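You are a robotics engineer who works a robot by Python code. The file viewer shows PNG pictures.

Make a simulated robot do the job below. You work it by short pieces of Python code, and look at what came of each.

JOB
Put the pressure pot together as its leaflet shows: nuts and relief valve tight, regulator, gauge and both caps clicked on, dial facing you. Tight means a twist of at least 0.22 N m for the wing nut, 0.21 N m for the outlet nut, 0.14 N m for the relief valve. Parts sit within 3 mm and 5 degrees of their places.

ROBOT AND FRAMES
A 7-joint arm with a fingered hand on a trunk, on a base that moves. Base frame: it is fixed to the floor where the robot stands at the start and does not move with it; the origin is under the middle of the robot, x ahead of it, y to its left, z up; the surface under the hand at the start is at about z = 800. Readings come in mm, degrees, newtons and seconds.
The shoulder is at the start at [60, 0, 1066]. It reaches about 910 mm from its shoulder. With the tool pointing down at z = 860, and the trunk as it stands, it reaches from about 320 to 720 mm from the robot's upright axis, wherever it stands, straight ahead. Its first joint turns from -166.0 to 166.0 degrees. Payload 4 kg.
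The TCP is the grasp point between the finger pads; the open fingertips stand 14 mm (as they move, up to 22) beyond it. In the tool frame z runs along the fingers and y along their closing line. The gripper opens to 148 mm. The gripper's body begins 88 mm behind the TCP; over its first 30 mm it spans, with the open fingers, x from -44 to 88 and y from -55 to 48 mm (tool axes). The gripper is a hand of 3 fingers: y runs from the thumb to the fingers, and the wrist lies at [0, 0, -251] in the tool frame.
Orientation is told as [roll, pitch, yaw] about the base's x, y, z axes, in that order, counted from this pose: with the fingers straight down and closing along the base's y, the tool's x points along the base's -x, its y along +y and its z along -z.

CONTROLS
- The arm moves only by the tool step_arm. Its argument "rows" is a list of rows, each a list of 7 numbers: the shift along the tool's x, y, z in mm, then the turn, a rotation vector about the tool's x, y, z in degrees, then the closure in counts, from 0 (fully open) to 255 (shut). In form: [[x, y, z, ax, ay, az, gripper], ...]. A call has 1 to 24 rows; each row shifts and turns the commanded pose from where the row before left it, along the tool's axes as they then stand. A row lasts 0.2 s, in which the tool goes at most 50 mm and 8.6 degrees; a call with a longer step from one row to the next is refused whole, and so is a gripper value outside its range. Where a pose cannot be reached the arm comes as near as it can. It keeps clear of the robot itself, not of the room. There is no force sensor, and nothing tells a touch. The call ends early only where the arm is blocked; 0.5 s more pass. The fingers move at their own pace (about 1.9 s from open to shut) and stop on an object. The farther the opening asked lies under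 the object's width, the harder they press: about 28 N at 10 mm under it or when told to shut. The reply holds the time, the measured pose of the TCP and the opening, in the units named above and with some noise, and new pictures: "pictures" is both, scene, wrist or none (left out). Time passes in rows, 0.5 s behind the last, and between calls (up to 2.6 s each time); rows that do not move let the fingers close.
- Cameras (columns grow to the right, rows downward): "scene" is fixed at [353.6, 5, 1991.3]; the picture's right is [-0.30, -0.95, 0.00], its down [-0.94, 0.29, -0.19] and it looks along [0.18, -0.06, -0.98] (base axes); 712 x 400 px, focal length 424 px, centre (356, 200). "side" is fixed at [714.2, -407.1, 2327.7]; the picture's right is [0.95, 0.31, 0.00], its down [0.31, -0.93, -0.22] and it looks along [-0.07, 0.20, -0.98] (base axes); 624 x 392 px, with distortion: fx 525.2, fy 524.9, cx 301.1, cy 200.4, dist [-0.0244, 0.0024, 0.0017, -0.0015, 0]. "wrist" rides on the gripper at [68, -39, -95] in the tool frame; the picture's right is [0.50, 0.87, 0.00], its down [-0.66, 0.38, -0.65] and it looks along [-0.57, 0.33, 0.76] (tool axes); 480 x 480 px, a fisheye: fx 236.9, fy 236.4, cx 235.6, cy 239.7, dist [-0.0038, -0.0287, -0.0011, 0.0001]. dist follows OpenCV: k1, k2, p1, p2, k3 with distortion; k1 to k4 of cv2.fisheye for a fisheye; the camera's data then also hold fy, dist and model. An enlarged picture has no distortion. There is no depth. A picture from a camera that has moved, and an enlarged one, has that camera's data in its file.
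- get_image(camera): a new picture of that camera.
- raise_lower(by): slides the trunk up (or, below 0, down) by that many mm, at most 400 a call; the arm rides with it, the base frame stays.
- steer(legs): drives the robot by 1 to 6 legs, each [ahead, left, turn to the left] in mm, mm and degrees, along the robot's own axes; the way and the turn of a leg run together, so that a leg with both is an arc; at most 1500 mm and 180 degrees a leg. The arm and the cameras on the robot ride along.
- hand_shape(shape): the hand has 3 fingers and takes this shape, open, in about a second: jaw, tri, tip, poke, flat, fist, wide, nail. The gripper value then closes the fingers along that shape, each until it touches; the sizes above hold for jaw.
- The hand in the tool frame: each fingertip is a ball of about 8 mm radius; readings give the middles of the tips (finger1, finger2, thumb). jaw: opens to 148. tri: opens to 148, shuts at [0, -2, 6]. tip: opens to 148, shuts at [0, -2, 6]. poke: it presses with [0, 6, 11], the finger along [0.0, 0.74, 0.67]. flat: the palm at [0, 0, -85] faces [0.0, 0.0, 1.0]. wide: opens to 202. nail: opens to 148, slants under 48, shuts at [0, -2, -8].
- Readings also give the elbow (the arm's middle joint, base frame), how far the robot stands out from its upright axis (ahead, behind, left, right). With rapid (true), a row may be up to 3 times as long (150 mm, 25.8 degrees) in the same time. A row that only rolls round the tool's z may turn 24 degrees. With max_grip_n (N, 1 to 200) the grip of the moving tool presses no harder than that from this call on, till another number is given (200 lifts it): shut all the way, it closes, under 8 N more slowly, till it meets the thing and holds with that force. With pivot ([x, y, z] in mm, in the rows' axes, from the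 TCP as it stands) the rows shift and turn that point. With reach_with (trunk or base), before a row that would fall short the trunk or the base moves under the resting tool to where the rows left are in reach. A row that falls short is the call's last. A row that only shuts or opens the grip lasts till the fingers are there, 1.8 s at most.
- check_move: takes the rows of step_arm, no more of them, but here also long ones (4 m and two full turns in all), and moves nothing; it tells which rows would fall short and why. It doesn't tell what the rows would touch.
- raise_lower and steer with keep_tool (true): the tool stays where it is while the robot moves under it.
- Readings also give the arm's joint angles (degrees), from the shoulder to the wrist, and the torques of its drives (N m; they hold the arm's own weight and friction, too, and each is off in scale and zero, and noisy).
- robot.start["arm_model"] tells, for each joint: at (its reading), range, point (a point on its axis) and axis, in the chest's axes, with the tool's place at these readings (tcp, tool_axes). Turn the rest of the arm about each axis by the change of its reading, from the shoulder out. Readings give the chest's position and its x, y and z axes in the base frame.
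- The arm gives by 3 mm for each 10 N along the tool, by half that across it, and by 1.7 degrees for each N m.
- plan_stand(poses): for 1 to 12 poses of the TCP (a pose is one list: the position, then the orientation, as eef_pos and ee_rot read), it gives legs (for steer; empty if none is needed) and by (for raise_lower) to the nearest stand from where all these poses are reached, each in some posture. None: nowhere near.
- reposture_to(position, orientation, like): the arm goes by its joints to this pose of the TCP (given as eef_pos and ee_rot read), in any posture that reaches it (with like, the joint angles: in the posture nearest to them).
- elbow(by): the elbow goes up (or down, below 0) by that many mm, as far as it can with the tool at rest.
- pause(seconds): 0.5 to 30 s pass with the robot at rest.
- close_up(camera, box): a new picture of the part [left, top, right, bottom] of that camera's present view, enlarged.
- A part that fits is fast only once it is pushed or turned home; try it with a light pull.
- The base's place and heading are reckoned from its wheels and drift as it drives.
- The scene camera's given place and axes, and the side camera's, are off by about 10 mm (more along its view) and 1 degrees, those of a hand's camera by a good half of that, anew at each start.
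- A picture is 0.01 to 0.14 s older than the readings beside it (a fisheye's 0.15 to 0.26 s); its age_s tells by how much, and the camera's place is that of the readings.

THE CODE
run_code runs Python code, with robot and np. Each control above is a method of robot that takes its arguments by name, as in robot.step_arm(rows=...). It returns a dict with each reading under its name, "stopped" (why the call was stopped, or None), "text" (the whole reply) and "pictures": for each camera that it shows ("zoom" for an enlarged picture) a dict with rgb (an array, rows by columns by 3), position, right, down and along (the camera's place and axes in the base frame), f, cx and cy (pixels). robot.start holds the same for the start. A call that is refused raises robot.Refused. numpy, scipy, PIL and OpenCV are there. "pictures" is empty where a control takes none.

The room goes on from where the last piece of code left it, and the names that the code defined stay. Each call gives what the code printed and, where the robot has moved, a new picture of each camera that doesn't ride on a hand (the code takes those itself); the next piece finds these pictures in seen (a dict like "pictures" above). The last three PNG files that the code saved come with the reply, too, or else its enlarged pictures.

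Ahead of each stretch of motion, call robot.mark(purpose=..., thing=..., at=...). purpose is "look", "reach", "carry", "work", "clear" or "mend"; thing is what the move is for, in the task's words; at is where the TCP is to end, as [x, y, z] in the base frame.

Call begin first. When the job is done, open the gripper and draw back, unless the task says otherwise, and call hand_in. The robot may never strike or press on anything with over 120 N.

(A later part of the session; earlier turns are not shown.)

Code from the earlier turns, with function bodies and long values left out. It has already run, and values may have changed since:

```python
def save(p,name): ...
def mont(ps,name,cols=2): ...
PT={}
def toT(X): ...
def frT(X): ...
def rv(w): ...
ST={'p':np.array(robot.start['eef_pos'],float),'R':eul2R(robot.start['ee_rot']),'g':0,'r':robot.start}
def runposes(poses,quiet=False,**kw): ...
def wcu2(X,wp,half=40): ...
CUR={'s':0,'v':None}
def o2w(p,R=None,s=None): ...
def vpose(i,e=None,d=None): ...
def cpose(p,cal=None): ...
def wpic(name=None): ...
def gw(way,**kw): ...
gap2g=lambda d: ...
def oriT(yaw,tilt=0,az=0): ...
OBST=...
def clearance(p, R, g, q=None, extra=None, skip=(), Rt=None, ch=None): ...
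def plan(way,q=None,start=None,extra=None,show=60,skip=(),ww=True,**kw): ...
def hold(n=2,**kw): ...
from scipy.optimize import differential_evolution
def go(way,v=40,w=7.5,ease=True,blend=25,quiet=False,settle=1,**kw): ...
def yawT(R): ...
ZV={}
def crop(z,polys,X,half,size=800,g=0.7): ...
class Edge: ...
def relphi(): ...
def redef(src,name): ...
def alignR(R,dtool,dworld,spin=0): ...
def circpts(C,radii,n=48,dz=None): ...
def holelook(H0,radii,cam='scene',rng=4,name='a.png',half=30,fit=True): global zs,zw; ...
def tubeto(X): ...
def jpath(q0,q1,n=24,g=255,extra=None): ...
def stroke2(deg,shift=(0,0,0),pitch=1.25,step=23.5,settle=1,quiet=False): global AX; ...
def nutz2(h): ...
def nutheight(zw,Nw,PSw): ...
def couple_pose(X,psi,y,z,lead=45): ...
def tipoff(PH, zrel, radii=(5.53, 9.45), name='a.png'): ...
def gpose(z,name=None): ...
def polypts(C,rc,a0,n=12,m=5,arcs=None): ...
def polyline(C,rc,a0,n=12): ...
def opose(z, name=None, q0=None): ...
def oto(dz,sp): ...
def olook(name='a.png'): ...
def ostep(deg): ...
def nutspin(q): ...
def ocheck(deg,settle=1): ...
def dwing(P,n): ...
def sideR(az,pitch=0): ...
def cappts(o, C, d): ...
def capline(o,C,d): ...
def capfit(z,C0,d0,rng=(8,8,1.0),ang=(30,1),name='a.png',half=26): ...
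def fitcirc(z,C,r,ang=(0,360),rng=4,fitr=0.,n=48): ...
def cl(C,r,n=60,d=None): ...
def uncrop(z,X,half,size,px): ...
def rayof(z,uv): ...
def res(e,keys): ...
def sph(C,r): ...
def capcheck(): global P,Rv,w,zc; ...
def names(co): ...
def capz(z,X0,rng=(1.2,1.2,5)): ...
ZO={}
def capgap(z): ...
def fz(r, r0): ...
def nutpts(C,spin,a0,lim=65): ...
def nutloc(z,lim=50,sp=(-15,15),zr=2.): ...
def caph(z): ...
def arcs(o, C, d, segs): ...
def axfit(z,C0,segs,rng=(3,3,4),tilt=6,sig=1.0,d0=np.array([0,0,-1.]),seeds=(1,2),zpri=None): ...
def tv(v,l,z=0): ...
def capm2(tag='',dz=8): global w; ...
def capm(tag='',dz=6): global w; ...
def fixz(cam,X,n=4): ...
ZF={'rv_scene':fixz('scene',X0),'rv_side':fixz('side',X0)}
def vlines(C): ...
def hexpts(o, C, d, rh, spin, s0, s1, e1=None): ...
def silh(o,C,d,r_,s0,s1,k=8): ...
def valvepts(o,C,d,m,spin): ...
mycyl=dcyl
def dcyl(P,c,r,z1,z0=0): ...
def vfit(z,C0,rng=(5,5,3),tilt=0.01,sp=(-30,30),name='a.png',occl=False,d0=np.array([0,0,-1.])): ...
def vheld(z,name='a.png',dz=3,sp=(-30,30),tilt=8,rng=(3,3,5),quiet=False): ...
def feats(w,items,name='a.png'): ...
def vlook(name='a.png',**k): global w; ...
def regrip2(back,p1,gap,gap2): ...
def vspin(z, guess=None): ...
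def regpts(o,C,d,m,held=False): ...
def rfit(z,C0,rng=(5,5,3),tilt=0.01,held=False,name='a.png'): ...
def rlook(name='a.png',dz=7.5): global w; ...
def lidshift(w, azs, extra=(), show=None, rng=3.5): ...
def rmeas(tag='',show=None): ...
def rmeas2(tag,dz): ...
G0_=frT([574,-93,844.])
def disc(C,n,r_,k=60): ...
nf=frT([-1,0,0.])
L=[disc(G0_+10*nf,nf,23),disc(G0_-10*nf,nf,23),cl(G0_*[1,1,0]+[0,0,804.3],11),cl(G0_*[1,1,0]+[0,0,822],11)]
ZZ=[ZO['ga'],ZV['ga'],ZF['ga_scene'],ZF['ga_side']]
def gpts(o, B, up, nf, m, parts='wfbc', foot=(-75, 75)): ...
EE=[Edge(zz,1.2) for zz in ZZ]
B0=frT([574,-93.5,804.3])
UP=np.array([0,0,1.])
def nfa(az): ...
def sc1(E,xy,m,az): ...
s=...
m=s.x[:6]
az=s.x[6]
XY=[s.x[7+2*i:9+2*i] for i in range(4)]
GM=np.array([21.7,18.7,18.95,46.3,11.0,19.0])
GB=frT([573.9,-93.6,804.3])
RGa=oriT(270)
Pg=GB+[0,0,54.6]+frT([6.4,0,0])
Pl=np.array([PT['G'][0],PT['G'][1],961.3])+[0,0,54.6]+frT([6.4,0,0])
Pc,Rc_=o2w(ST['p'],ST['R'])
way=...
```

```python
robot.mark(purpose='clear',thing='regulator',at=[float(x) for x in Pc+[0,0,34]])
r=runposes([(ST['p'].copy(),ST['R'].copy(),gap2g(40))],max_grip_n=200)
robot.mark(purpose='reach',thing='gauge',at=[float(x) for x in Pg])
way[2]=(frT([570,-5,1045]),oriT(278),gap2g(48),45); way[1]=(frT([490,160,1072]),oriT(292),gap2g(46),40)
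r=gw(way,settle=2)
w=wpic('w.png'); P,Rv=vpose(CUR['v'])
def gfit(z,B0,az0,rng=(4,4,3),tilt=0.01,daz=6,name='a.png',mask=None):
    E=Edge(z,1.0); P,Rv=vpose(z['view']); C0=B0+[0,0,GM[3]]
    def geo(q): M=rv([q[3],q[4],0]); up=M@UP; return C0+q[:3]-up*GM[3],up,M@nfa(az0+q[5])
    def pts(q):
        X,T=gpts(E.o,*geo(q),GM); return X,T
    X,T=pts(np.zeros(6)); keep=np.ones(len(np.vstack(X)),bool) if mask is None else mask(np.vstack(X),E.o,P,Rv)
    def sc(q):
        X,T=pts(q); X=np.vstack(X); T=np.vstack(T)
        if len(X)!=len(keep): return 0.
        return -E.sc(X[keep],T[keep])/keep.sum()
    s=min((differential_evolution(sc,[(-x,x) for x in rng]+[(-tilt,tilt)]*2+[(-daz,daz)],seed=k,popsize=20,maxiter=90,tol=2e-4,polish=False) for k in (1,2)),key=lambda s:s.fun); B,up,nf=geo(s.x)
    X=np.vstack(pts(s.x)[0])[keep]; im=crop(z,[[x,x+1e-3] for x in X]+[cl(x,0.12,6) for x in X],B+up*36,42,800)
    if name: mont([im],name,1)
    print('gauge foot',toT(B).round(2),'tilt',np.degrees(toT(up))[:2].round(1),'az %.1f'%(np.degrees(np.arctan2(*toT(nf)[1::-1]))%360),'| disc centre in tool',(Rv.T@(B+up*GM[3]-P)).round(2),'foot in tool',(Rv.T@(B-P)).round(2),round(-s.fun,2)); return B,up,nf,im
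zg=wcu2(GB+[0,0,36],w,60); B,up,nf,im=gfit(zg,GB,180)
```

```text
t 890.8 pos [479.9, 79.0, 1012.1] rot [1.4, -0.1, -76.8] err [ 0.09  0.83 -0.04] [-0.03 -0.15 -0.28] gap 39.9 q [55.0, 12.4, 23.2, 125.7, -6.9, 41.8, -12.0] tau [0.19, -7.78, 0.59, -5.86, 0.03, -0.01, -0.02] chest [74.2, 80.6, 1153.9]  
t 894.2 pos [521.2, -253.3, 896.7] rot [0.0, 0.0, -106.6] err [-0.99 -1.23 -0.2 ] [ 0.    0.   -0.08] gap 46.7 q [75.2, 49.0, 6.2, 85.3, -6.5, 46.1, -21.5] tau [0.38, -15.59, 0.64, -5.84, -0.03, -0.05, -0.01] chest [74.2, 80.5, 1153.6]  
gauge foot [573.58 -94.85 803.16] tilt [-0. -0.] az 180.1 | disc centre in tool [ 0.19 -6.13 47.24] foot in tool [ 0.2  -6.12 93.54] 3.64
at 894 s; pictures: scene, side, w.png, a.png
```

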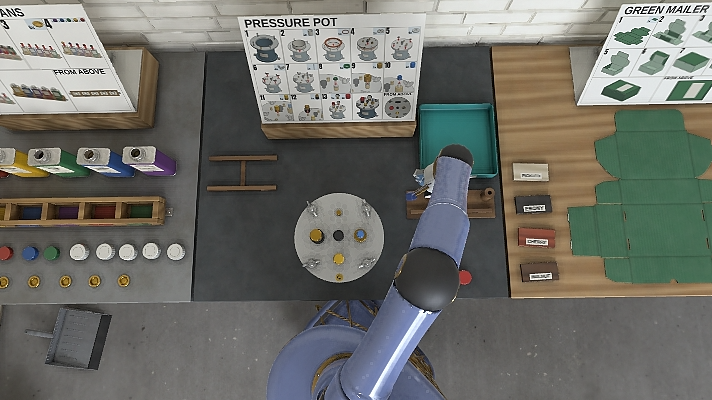

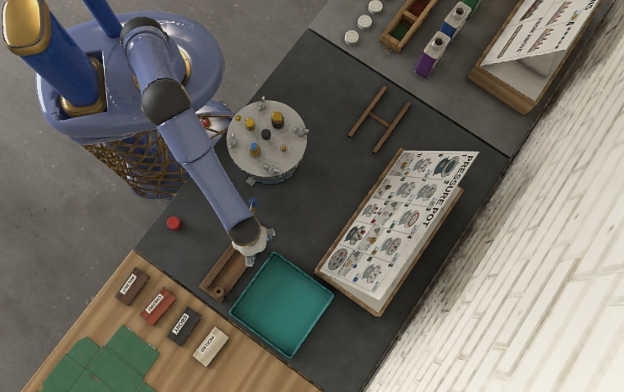

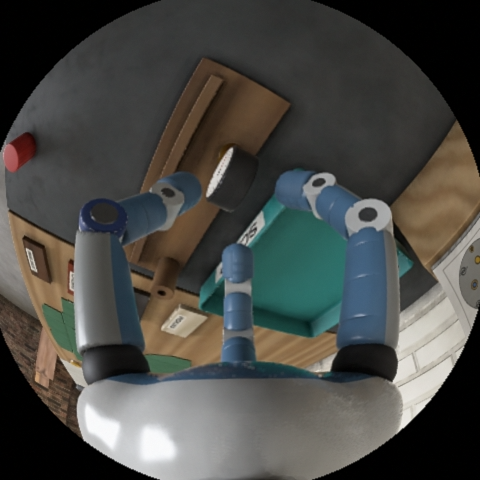

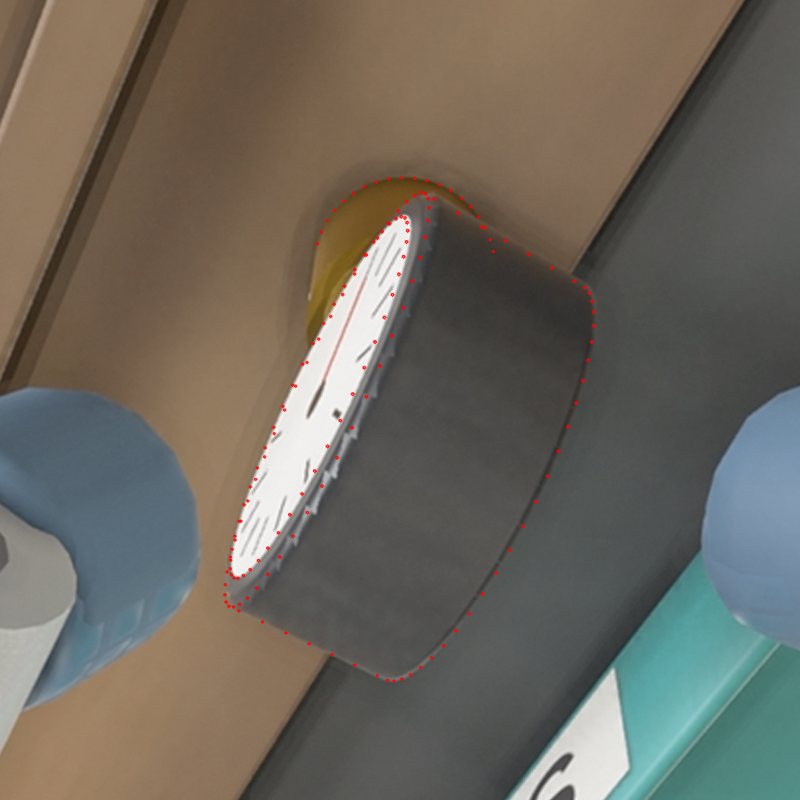

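```python
R=ST['R'].copy(); pv=ST['p']+[0,0,-39.3]+tv(-0.1,0)
r=go([(pv+[0,0,14],R,gap2g(46),13),(pv,R,gap2g(42),7)],settle=1); r_a=r
r=runposes([(pv,R,gap2g(19))],max_grip_n=200); print(r['fingertips'],toT(fz(r,r_a)).round(1))
r=hold(1,quiet=True)
w=wpic(); P,Rv=vpose(CUR['v']); zg=wcu2(P-[0,0,18],w,70); save(zg,'a.png'); print(r['fingertips'],r['finger_gap'],toT(fz(r,r_a)).round(1))
```

```text
t 895.5 pos [521.6, -252.0, 857.6] rot [0.0, 0.0, -106.6] err [-0.5   0.04 -0.  ] [ 0.    0.   -0.08] gap 40.9 q [74.7, 53.6, 5.6, 84.6, -6.7, 42.2, -21.3] tau [0.25, -16.17, 0.52, -5.43, 0.02, -0.03, -0.02] chest [74.3, 80.4, 1153.6]  
t 896.6 pos [521.5, -252.0, 857.8] rot [0.0, 0.0, -106.6] err [-0.6   0.04  0.2 ] [ 0.    0.   -0.08] gap 26.4 q [74.7, 53.6, 5.6, 84.6, -6.7, 42.2, -21.3] tau [0.14, -16.2, 0.84, -6.55, 0.1, -0.16, -0.02] chest [74.2, 80.4, 1153.6]  
[[6.2, 7.3, 1.0], [-6.2, 7.7, 0.1], [0.2, -20.2, 5.0]] [-2.1  0.6  0.9]
[[6.2, 7.3, 1.0], [-5.6, 8.0, 0.8], [0.2, -21.2, 4.7]] 26.1 [-0.6  0.3  0.4]
at 897 s; pictures: scene, side, a.png
```

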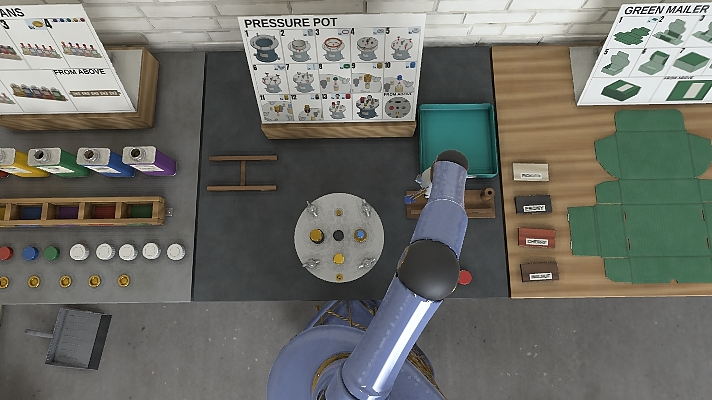

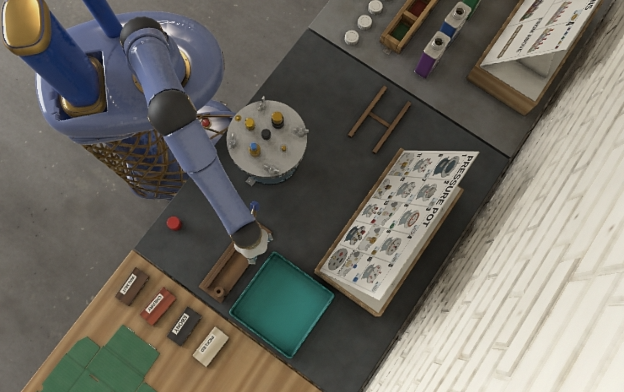

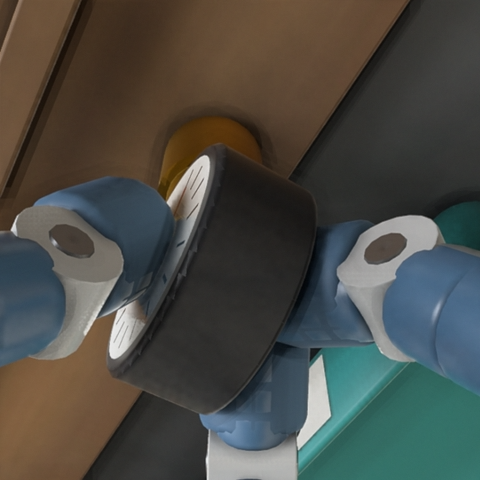

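```python
def fmask(X,o,P,Rv):
    keep=np.ones(len(X),bool); D=X-o; L=np.linalg.norm(D,axis=1); U=D/L[:,None]
    for tip,a in zip(np.array(ST['r']['fingertips']),(30,150,270)):
        u_=np.array([np.cos(np.radians(a)),np.sin(np.radians(a)),0]); J=[tip,tip+u_*14+[0,0,-17],u_*54+[0,0,-42]]
        for A,B_ in zip(J[:-1],J[1:]):
            for t in np.linspace(0,1,7):
                c=P+Rv@(A*(1-t)+B_*t)-o; s=U@c; keep&=~((np.linalg.norm(c-U*s[:,None],axis=1)<11.5)&(s<L+2))
    return keep
def glook(name='a.png',tilt=10,daz=10,dzc=8.2,rng=(4,4,4)):
    global w
    w=wpic(); P,Rv=vpose(CUR['v']); zg=wcu2(P+Rv@np.array([0,-6,18.]),w,72); return gfit(zg,P+Rv@np.array([0,-6.5,dzc])-[0,0,GM[3]],yawT(Rv)-90,rng=rng,tilt=tilt,daz=daz,name=name,mask=fmask)
B,up,nf,im0=glook(None)
robot.mark(purpose='carry',thing='gauge',at=[float(x) for x in Pl])
r=runposes([(pv+[0,0,k],R,gap2g(19)) for k in (2,6,12,19,27,38,50,56,56,56)]); print(r['fingertips'])
B,up,nf,im=glook(None); mont([im0,im],'a.png'); save(w,'w.png')
```

```text
gauge foot [574.05 -94.32 806.02] tilt [-0.9 -0.2] az 179.7 | disc centre in tool [-0.8  -6.52  5.58] foot in tool [-0.65 -5.85 51.87] 3.52
t 899.4 pos [522.4, -252.0, 913.7] rot [0.1, 0.0, -106.6] err [0.3  0.04 0.1 ] [-0.03 -0.1  -0.08] gap 25.8 q [75.1, 47.4, 6.0, 85.1, -5.9, 47.8, -22.0] tau [0.36, -15.07, 0.55, -6.75, 0.03, 0.09, -0.02] chest [74.3, 80.4, 1153.6]  
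[[6.2, 7.3, 1.0], [-5.6, 8.0, 0.8], [0.0, -19.7, 5.5]]
gauge foot [576.1  -94.28 861.76] tilt [-2.1 -0.1] az 179.6 | disc centre in tool [-0.93 -6.12  5.66] foot in tool [-0.81 -4.47 51.93] 3.54
at 899 s; pictures: scene, side, a.png, w.png
```

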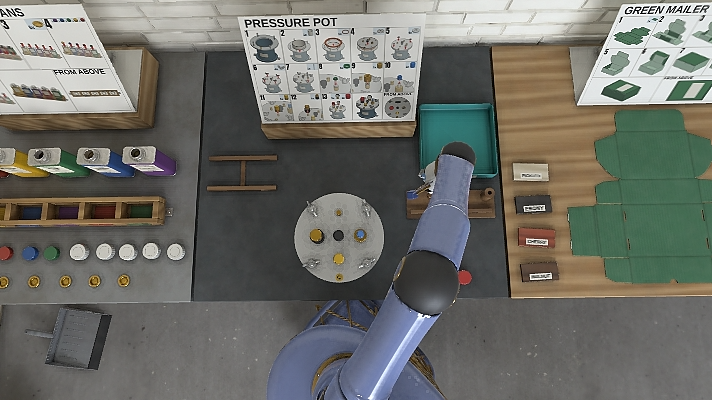

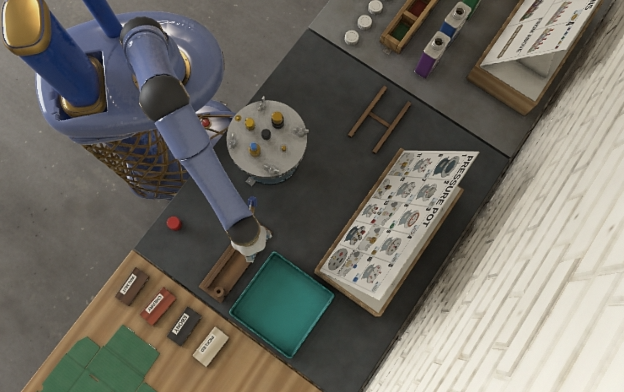

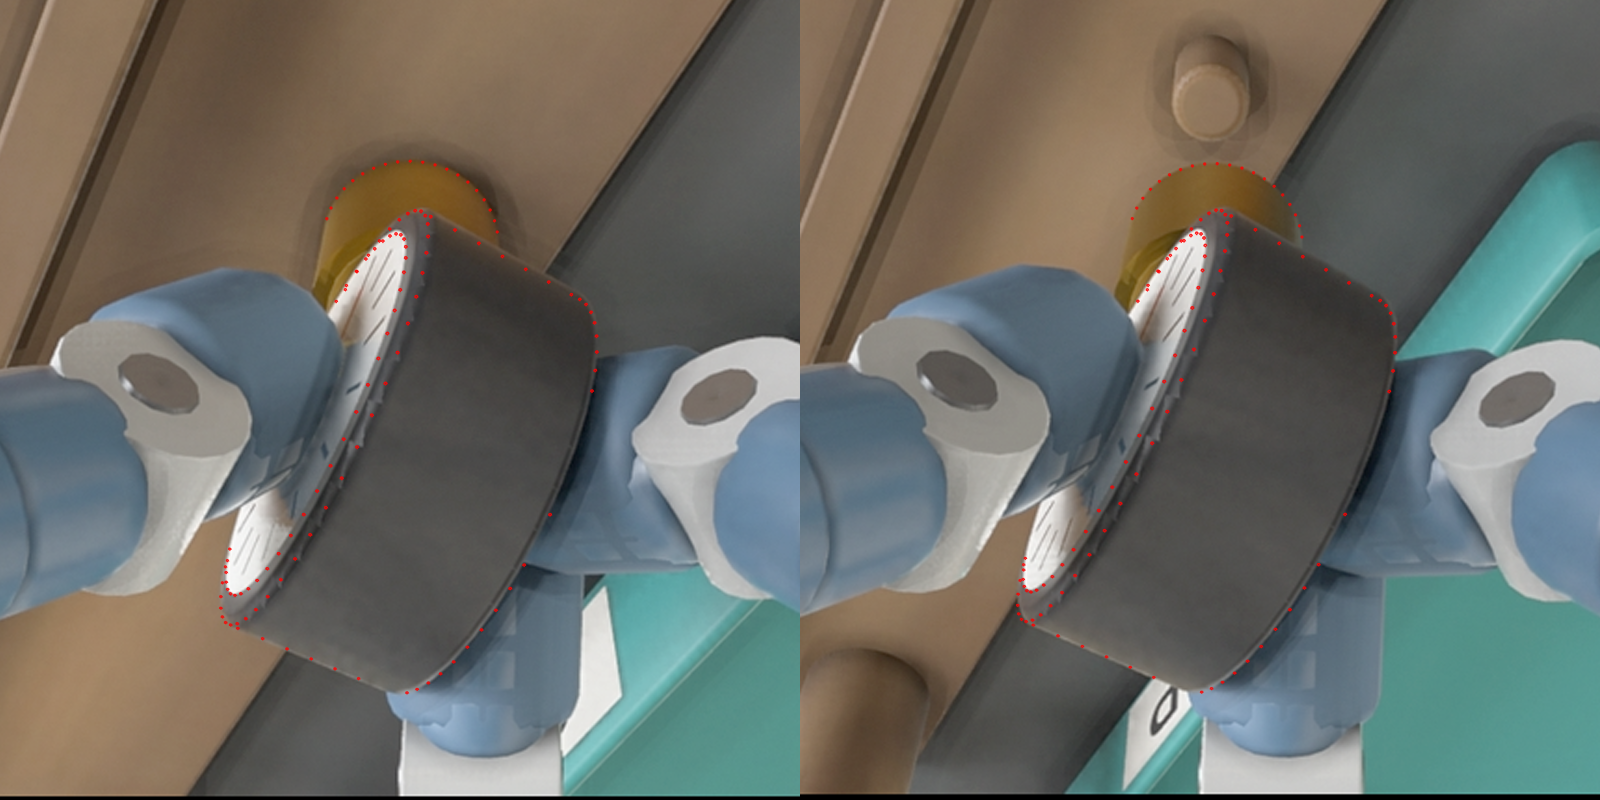

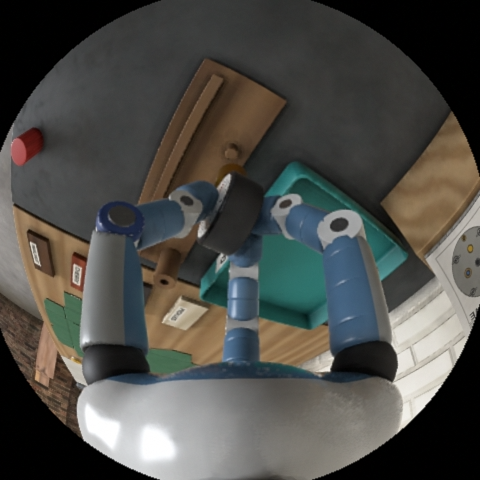

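```python
P,Rv=vpose(CUR['v']); GFt=Rv.T@(B-P); GUt=Rv.T@up; GNt=Rv.T@nf
def Rfor(ut,nt,uw,nw):
    A=np.stack([ut,nt,np.cross(ut,nt)],1); Bm=np.stack([uw,nw,np.cross(uw,nw)],1); return Bm@np.linalg.inv(A)
RGn=Rfor(GUt,GNt,UP,nfa(180)); Pn=PT['G']+[0,0,36]-RGn@GFt
way=[(frT([578,-60,1010]),oriT(270),gap2g(19),45),(frT([560,50,1082]),RGn,gap2g(19),45),(frT([520,140,1084]),RGn,gap2g(19),35),(Pn,RGn,gap2g(19),18)]
ex=np.array([list(GFt+GUt*46)+[22],list(GFt+GUt*10)+[12]])
OBST.pop('gauge',None)
ps,Q=plan(way,extra=ex,show=50)
r=gw(way,settle=3); print(r['fingertips'])
B,up,nf,im=glook('b.png',dzc=5.7); save(w,'w.png')
F=feats(w,[('G',PT['G'],5.0,0.15,12),('Rg',PT['R']+[0,0,34.4],12.6,0.15,20),('sBL',PT['sBL'],3.0,0.1,12)])
print(toT(lidshift(w,(20,70,100,135,170),[(PT['Y'],9.55)])).round(2))
```

```text
rows 11 q end [ 44.  17.   2. 107.  -1.  58.   3.] qmin [ 44.  17.   2.  86.  -5.  49. -22.] qmax [ 74.  45.   5. 107.  -1.  65.   3.] {'pot': (35.5, 'held', 10), 'studs': (47.6, 'held', 7), 'wings': (43.0, 'held', 6), 'knob': (40.1, 'held', 10)}
t 902.4 pos [526.8, 6.6, 1067.0] rot [-1.9, 0.0, -106.6] err [-0.23 -2.02  0.46] [ 0.1  -0.18 -0.37] gap 25.5 q [53.4, 17.0, 12.4, 106.9, -4.1, 58.5, 5.9] tau [0.26, -9.98, 0.52, -6.96, 0.07, 0.13, -0.06] chest [74.3, 80.5, 1154.0]  
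[[6.2, 7.3, 1.0], [-5.6, 8.0, 0.8], [0.0, -19.7, 5.5]]
gauge foot [ 505.28  155.2  1015.96] tilt [-0.9  0.2] az 179.9 | disc centre in tool [-0.31 -6.43  4.97] foot in tool [-0.51 -4.2  51.21] 3.77
G [ 0.45 -0.16  0.  ] 5.15 116
Rg [ 0.52 -2.46  0.  ] 12.75 150
sBL [ 0.69 -2.21  0.  ] 2.98 182
[ 0.38 -1.73  0.28]
at 902 s; pictures: scene, side, b.png, w.png, a.png
```

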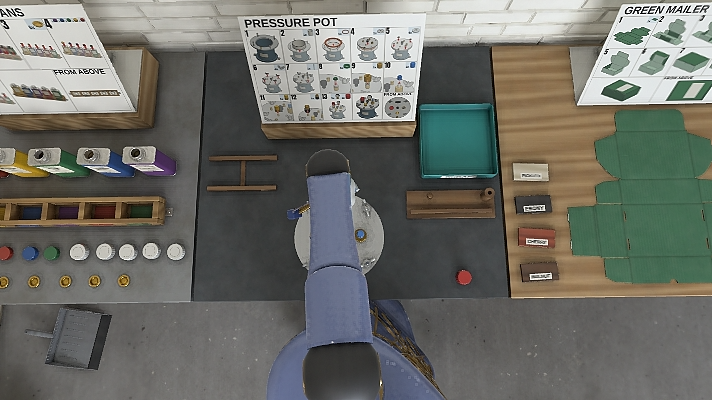

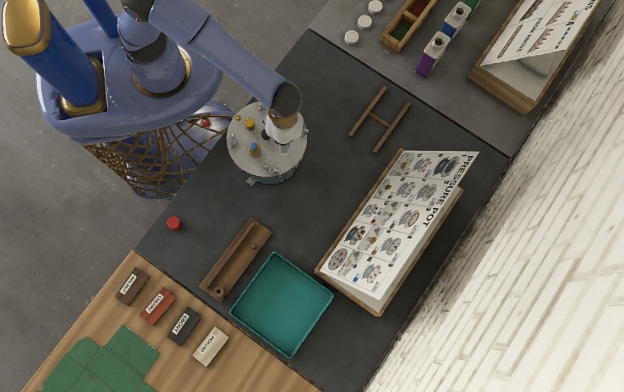

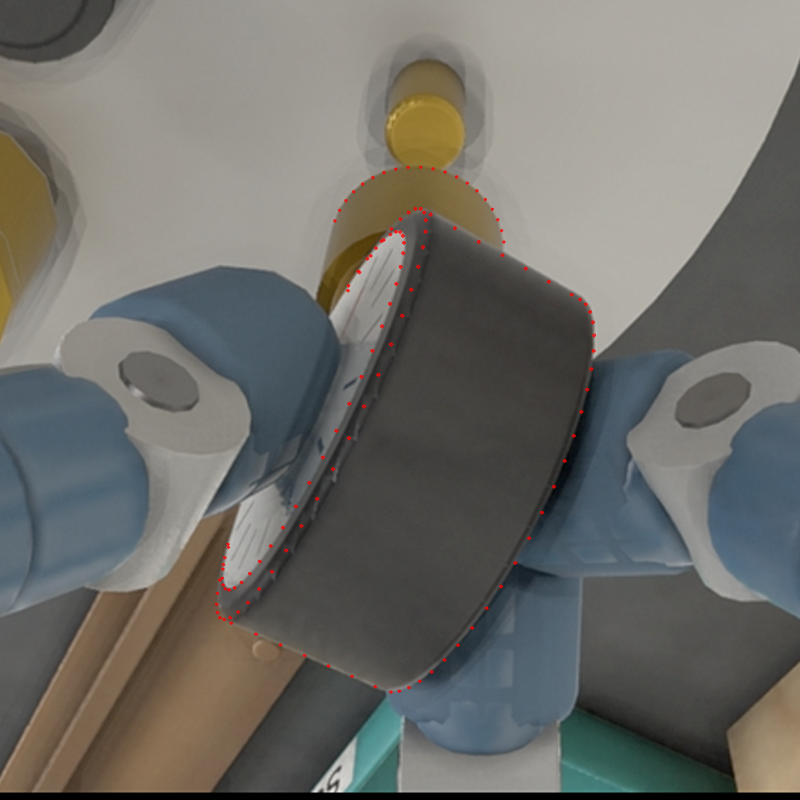

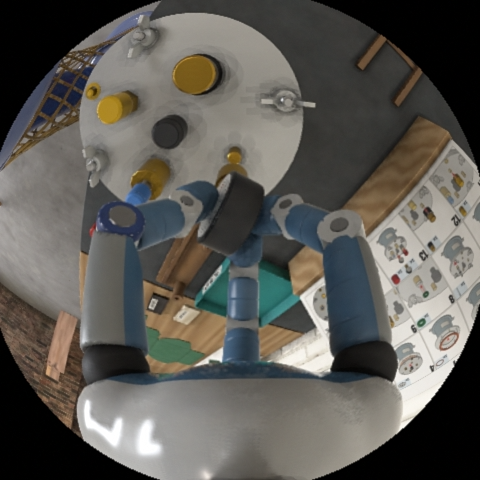

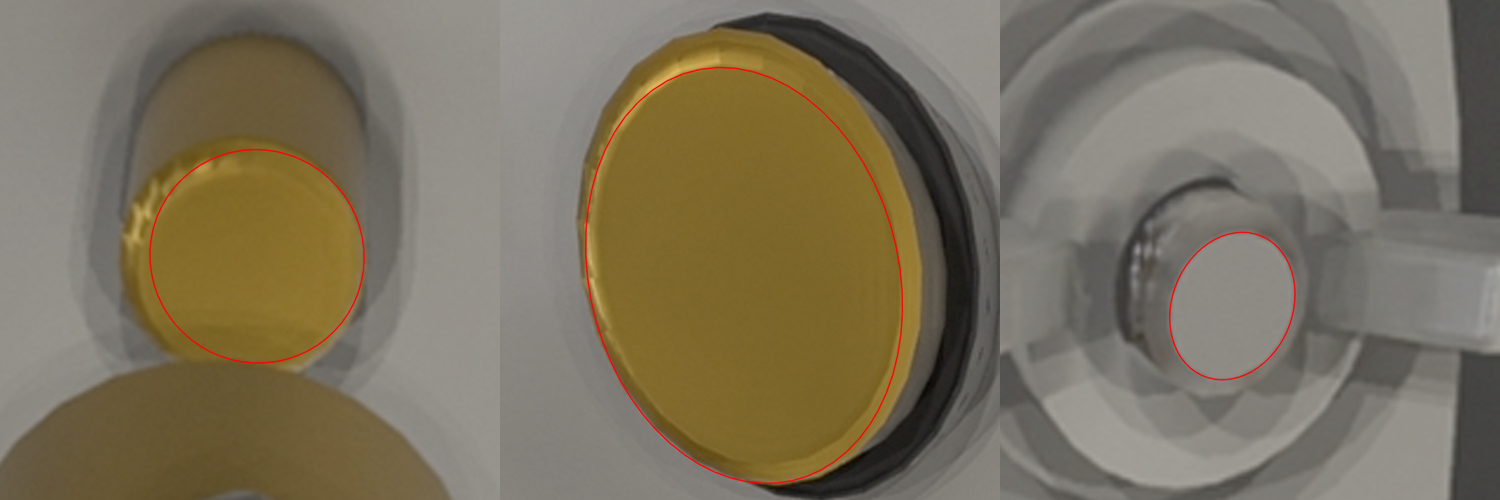

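```python
R=ST['R'].copy(); pG=ST['p']+tv(-0.5,0.0)+[0,0,978.8-B[2]]
r=runposes([(pG+[0,0,k],R,gap2g(19)) for k in (32,22,12,6,3,1,-1,-3,-6,-9,-9,-9)]); r_a=r
def gmeas(tag='',dzc=5.2,rng=(3,3,4)):
    B,up,nf,im=glook(None,tilt=6,daz=6,dzc=dzc,rng=rng); s=lidshift(w,(20,70,100,135,170),[(PT['Y'],9.55)]); f=B-s
    print('  ',tag,'foot',(toT(f)-[*toT(PT['G'])[:2],961.3]).round(2),'lid shift',toT(s).round(2),'F',toT(fz(ST['r'],r_a)).round(1),ST['r']['fingertips']); return im
mont([gmeas('on')],'a.png',1)
```

```text
t 904.9 pos [526.9, 9.2, 1020.3] rot [-2.1, 0.0, -106.8] err [ 0.35  0.43 -0.08] [ 0.16  0.01 -0.57] gap 25.6 q [54.5, 21.1, 14.0, 110.3, -6.2, 51.2, 7.8] tau [0.26, -10.98, 0.59, -6.27, 0.06, 0.04, -0.04] chest [74.2, 80.6, 1153.7]  
gauge foot [504.24 157.71 969.03] tilt [-0.5  0.3] az 179.7 | disc centre in tool [-0.31 -6.51  5.21] foot in tool [-0.54 -4.4  51.46] 3.61
   on foot [-0.06 -0.25  6.98] lid shift [-0.2   1.23  0.76] F [0. 0. 0.] [[6.2, 7.3, 1.0], [-5.6, 8.0, 0.8], [0.0, -19.7, 5.5]]
at 905 s; pictures: scene, side, a.png
```

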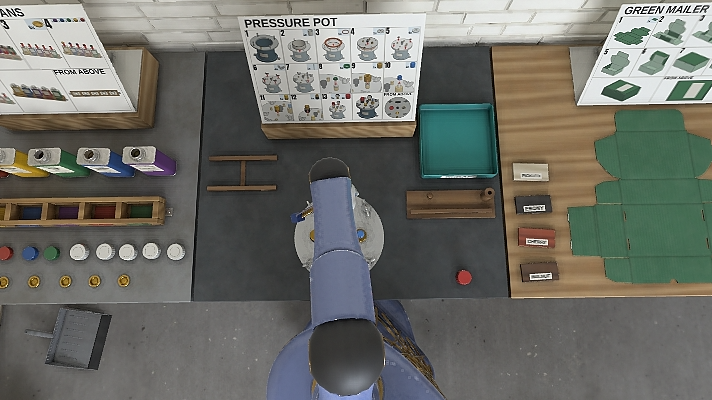

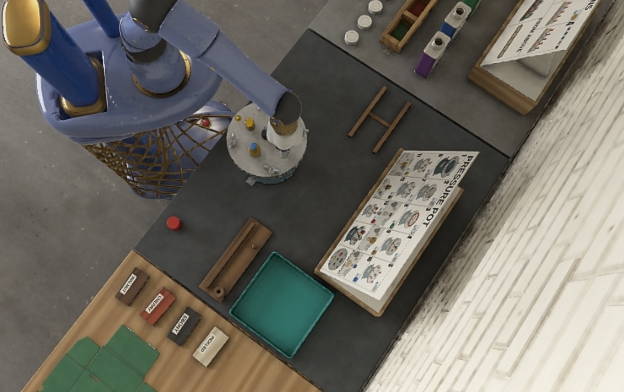

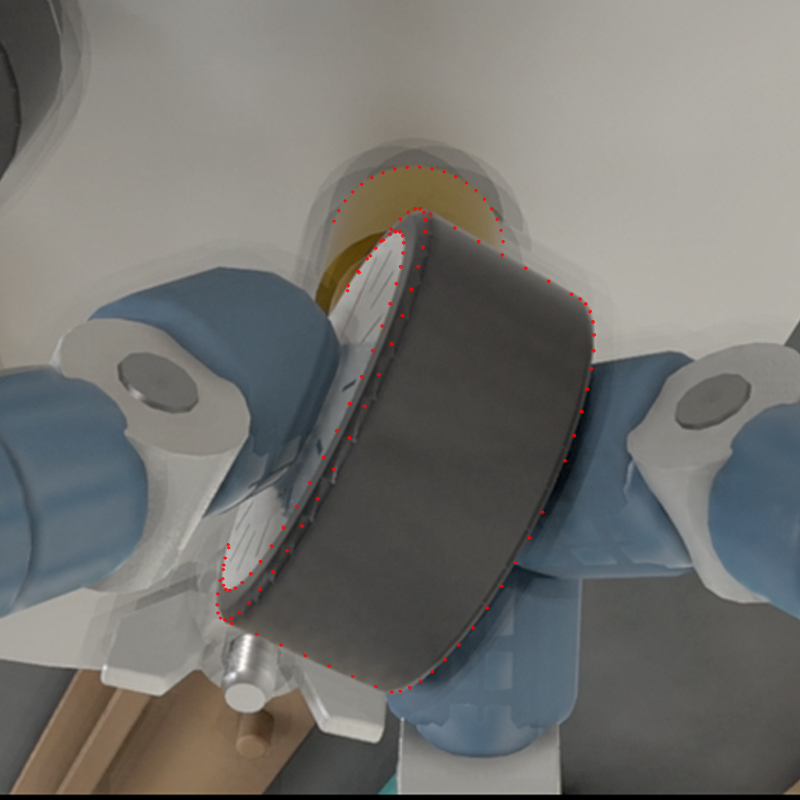

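```python
robot.mark(purpose='work',thing='gauge',at=[float(x) for x in np.array([PT['G'][0],PT['G'][1],1012.])+frT([5,0,0])])
IM=[]
for ks in ((-12,-15,-17,-19,-19),(-22,-25,-25)):
    r=runposes([(pG+[0,0,k],R,gap2g(17)) for k in ks]); IM.append(gmeas(str(ks[-1]),dzc=4,rng=(3,3,5)))
mont(IM,'a.png',2)
```

```text
t 906.3 pos [527.0, 7.5, 1011.7] rot [-1.8, 0.0, -106.6] err [ 0.45 -1.27  1.32] [ 0.08 -0.28 -0.37] gap 26.3 q [54.2, 22.0, 13.7, 110.7, -6.5, 49.9, 8.0] tau [0.5, -8.95, 0.28, -4.43, -0.05, 0.16, -0.02] chest [74.1, 80.6, 1153.7]  
gauge foot [504.46 156.29 961.05] tilt [0.  0.1] az 180.0 | disc centre in tool [-0.27 -6.51  4.56] foot in tool [-0.35 -5.05 50.84] 3.49
   -19 foot [-0.28  0.34  0.5 ] lid shift [ 0.23 -0.78 -0.75] F [1.1 0.5 4.8] [[6.2, 7.3, 1.0], [-6.2, 7.5, 0.2], [0.0, -19.7, 5.5]]
t 907.1 pos [526.8, 9.0, 1011.3] rot [-1.7, -0.1, -106.7] err [0.25 0.23 6.92] [-0.05 -0.34 -0.47] gap 27.2 q [54.1, 22.1, 13.6, 110.9, -6.5, 49.6, 8.0] tau [0.49, -4.64, -0.09, 0.04, 0.0, 0.19, -0.04] chest [73.5, 82.2, 1153.8]  
gauge foot [503.83 157.59 961.32] tilt [0.1 0.2] az 179.9 | disc centre in tool [-0.3  -6.44  3.87] foot in tool [-0.34 -5.17 50.15] 3.57
   -25 foot [ 0.07  0.37 -0.01] lid shift [-0.74  0.5   0.04] F [ 4.2  0.6 15.1] [[4.9, 8.5, -0.9], [-6.2, 7.5, 0.2], [0.5, -20.4, 4.4]]
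at 907 s; pictures: scene, side, a.png
```

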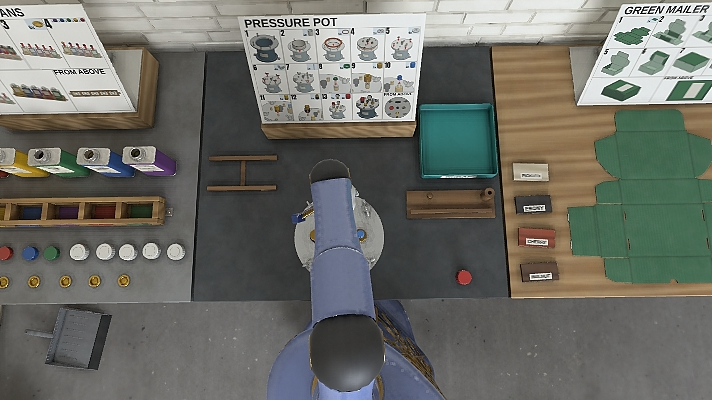

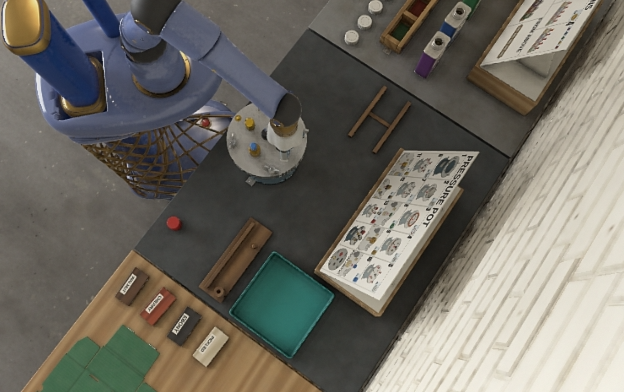

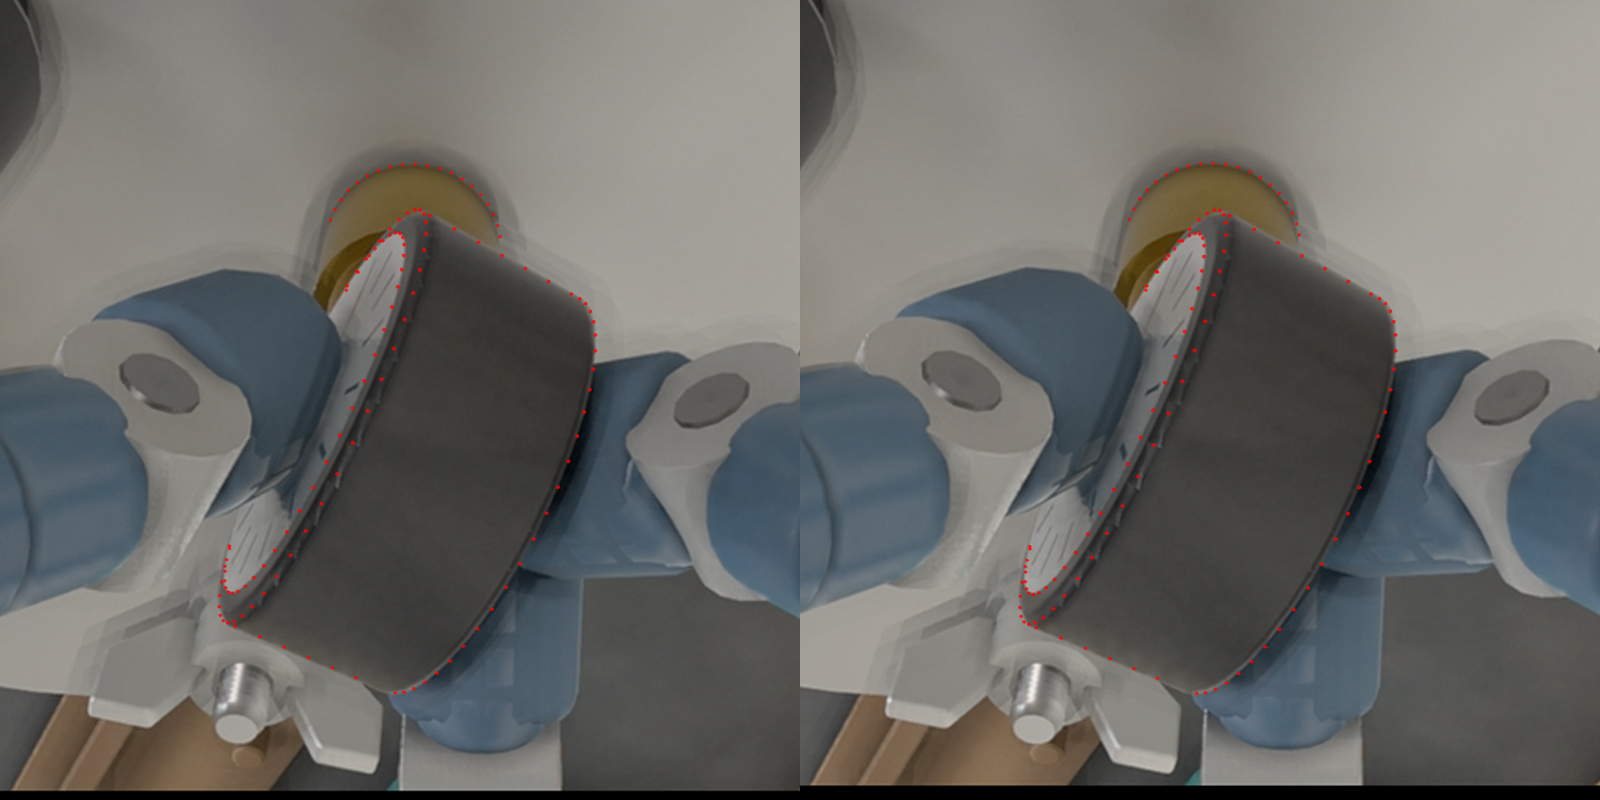

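```python
r=runposes([(pG+[0,0,k],R,gap2g(17)) for k in (-28,-31,-31)]); mont([gmeas('-31',dzc=2,rng=(3,3,6))],'a.png',1)
```

```text
t 907.8 pos [525.0, 7.7, 1010.0] rot [-1.7, -0.1, -106.7] err [-1.55 -1.07 11.62] [-0.05 -0.34 -0.47] gap 27.7 q [54.0, 22.4, 13.5, 110.8, -6.6, 49.4, 8.1] tau [0.39, -0.97, -0.57, 1.78, -0.1, -0.6, -0.03] chest [72.3, 80.2, 1153.3]  
gauge foot [503.07 155.89 961.55] tilt [0.1 0.2] az 179.9 | disc centre in tool [-0.19 -5.9   2.32] foot in tool [-0.29 -4.62 48.61] 3.54
   -31 foot [-0.03  0.36  0.13] lid shift [-1.39 -1.2   0.12] F [ 2.1  0.7 25.1] [[4.7, 9.4, -0.7], [-5.5, 8.5, 0.2], [0.3, -18.8, 4.4]]
at 908 s; pictures: scene, side, a.png
```

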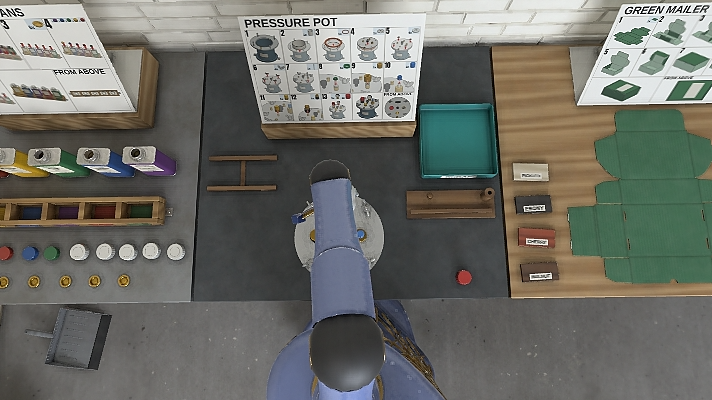

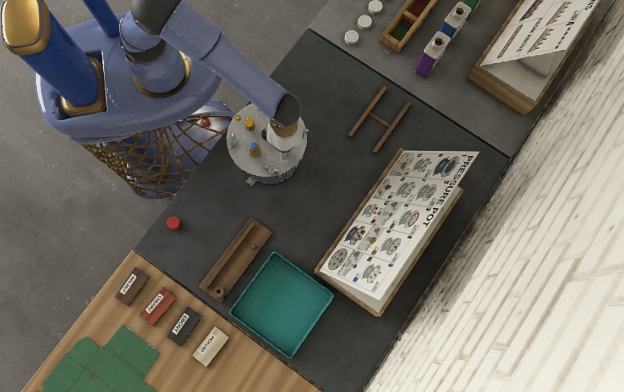

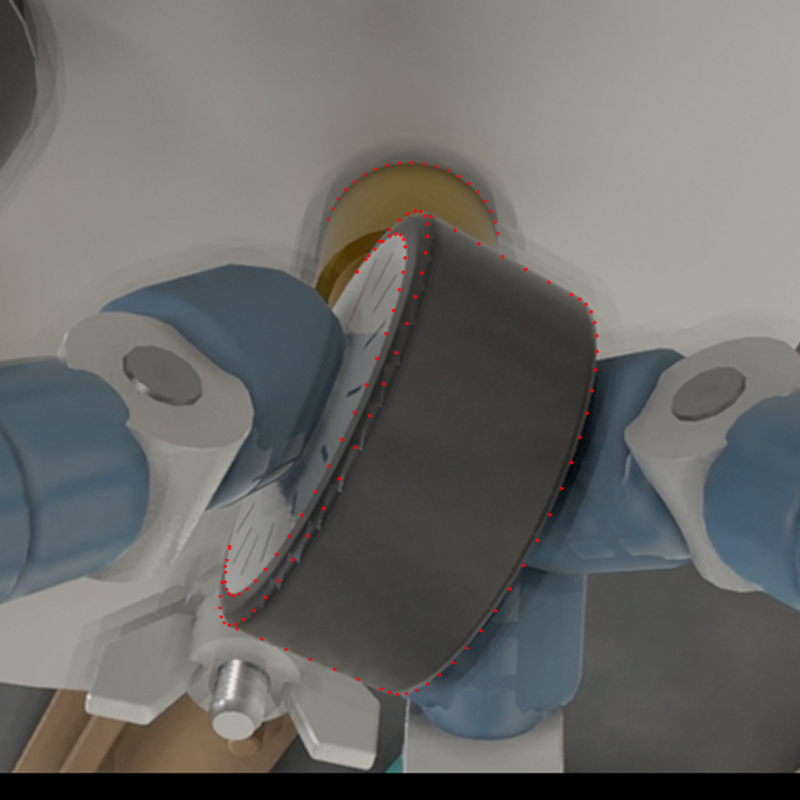

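```python
r=runposes([(pG+[0,0,k],R,gap2g(17)) for k in (-27,-22,-19.5,-19)],quiet=True)
r=runposes([(pG+[0,0,-19],R,255)],max_grip_n=5); IM=[gmeas('5 N grip',dzc=3,rng=(3,3,5))]
r=runposes([(pG+[0,0,k],R,255) for k in (-17.5,-15.5,-13.5,-11.5,-10.5,-10.5,-10.5)],max_grip_n=5); IM.append(gmeas('pull',dzc=7,rng=(3,3,6))); mont(IM,'a.png')
```

```text
t 909.5 pos [526.6, 7.7, 1011.8] rot [-2.0, -0.1, -106.7] err [ 0.05 -1.07  1.42] [ 0.04 -0.06 -0.47] gap 27.1 q [54.0, 22.1, 13.5, 110.6, -6.4, 50.0, 7.9] tau [0.56, -9.87, 0.56, -6.82, -0.13, -0.54, -0.03] chest [74.7, 81.6, 1152.7]  
gauge foot [504.52 156.34 962.13] tilt [0.1 0.2] az 179.8 | disc centre in tool [-0.24 -5.96  3.58] foot in tool [-0.29 -4.4  49.86] 3.56
   5 N grip foot [-0.03  0.38  0.31] lid shift [ 0.05 -0.77  0.52] F [-3.   0.2  3.5] [[6.2, 9.4, 0.9], [-7.1, 8.3, 1.1], [0.2, -19.3, 5.1]]
t 911.2 pos [525.9, 9.5, 1018.4] rot [-1.9, 0.0, -106.6] err [-0.65  0.73 -0.48] [ 0.1  -0.18 -0.37] gap 24.5 q [54.1, 21.3, 13.5, 110.5, -6.1, 50.9, 7.7] tau [0.29, -11.74, 0.87, -7.83, 0.05, -0.06, -0.01] chest [75.1, 81.4, 1152.7]  
gauge foot [503.59 157.9  961.49] tilt [0.2 0.1] az 180.0 | disc centre in tool [-0.22 -5.4  10.8 ] foot in tool [-0.34 -4.   57.08] 3.52
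   pull foot [-0.07  0.3  -0.14] lid shift [-0.84  0.87  0.33] F [-1.9 -0.3 -1.7] [[9.7, 9.0, 3.0], [-10.3, 10.1, 3.9], [-0.7, -20.4, 5.9]]
at 911 s; pictures: scene, side, a.png
```

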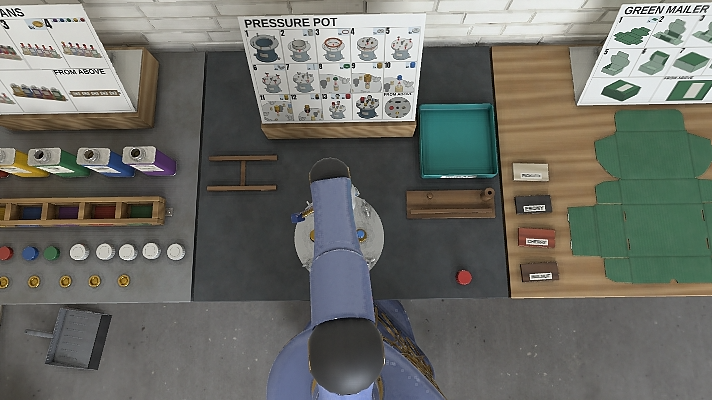

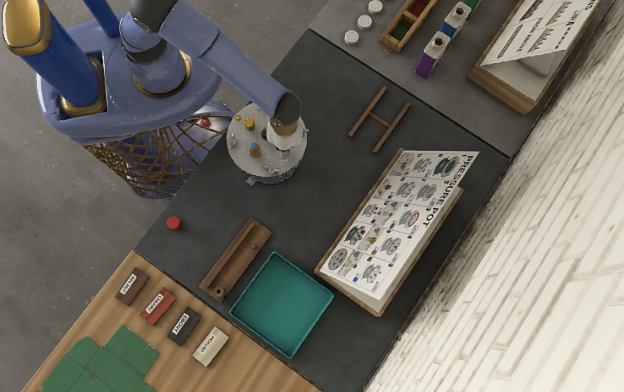

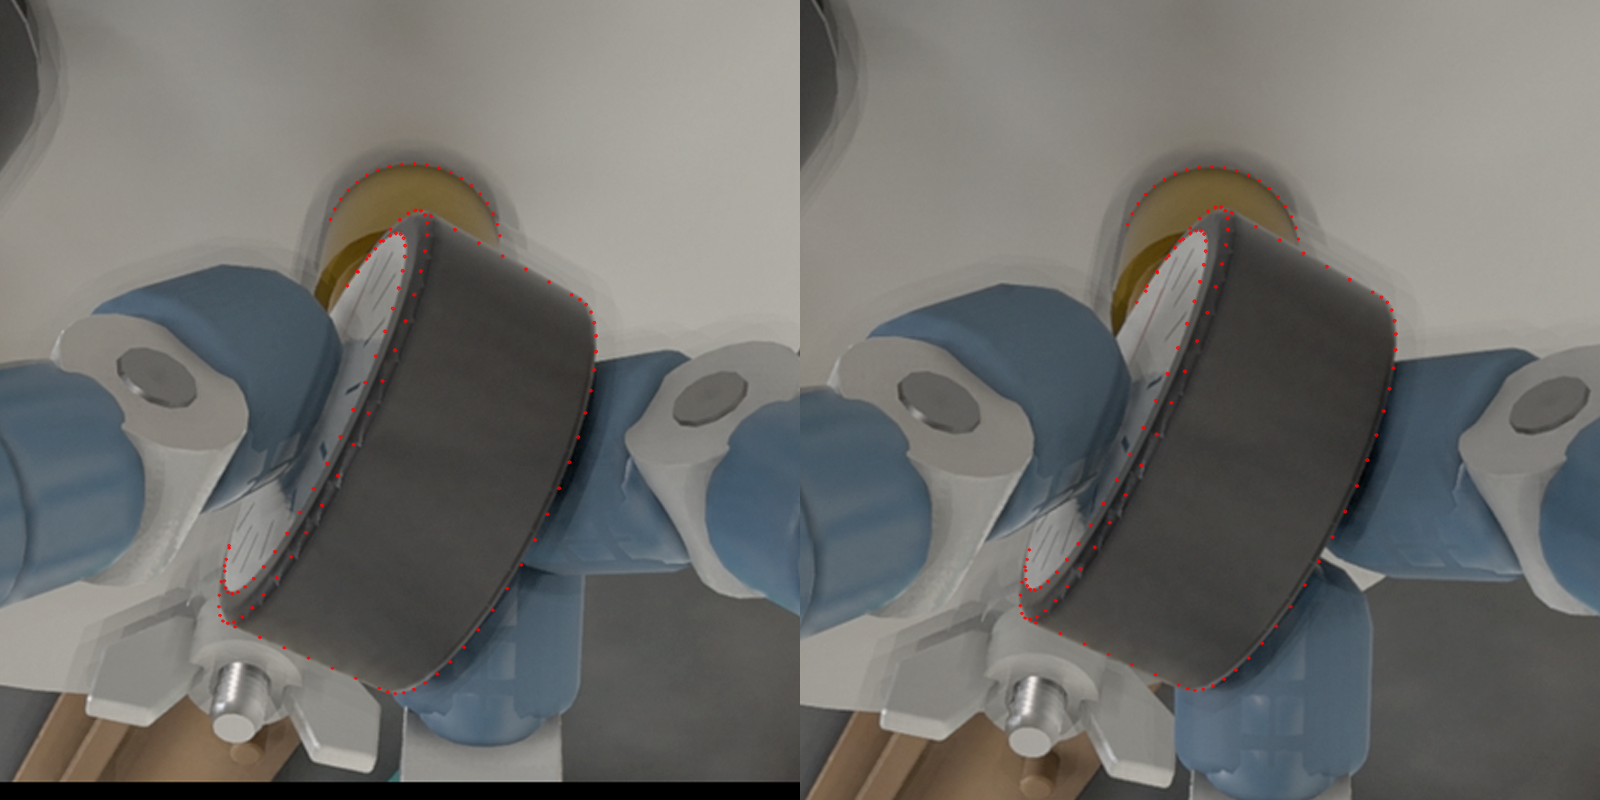

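```python
r=runposes([(pG+[0,0,k],R,255) for k in (-10,-8.5,-7,-5.5,-5.5,-5.5)],max_grip_n=8); mont([gmeas('pull2',dzc=13,rng=(3,3,6))],'a.png',1)
```

```text
t 912.5 pos [525.5, 8.7, 1021.0] rot [-1.9, 0.0, -106.6] err [-1.05 -0.07 -2.88] [ 0.1  -0.18 -0.37] gap 20.2 q [54.1, 20.8, 13.6, 110.4, -6.0, 51.4, 7.5] tau [0.38, -12.43, 0.8, -8.97, -0.02, -0.28, -0.01] chest [75.2, 81.4, 1152.6]  
gauge foot [503.7  156.89 960.33] tilt [0.2 0.1] az 180.2 | disc centre in tool [-0.36 -4.97 14.54] foot in tool [-0.46 -3.61 60.82] 3.56
   pull2 foot [-0.03  0.3  -0.34] lid shift [-0.76 -0.14 -0.63] F [-3.5 -0.1 -3.1] [[5.9, 10.2, 2.9], [-7.7, 10.2, 1.7], [-0.9, -20.0, 6.2]]
at 913 s; pictures: scene, side, a.png
```

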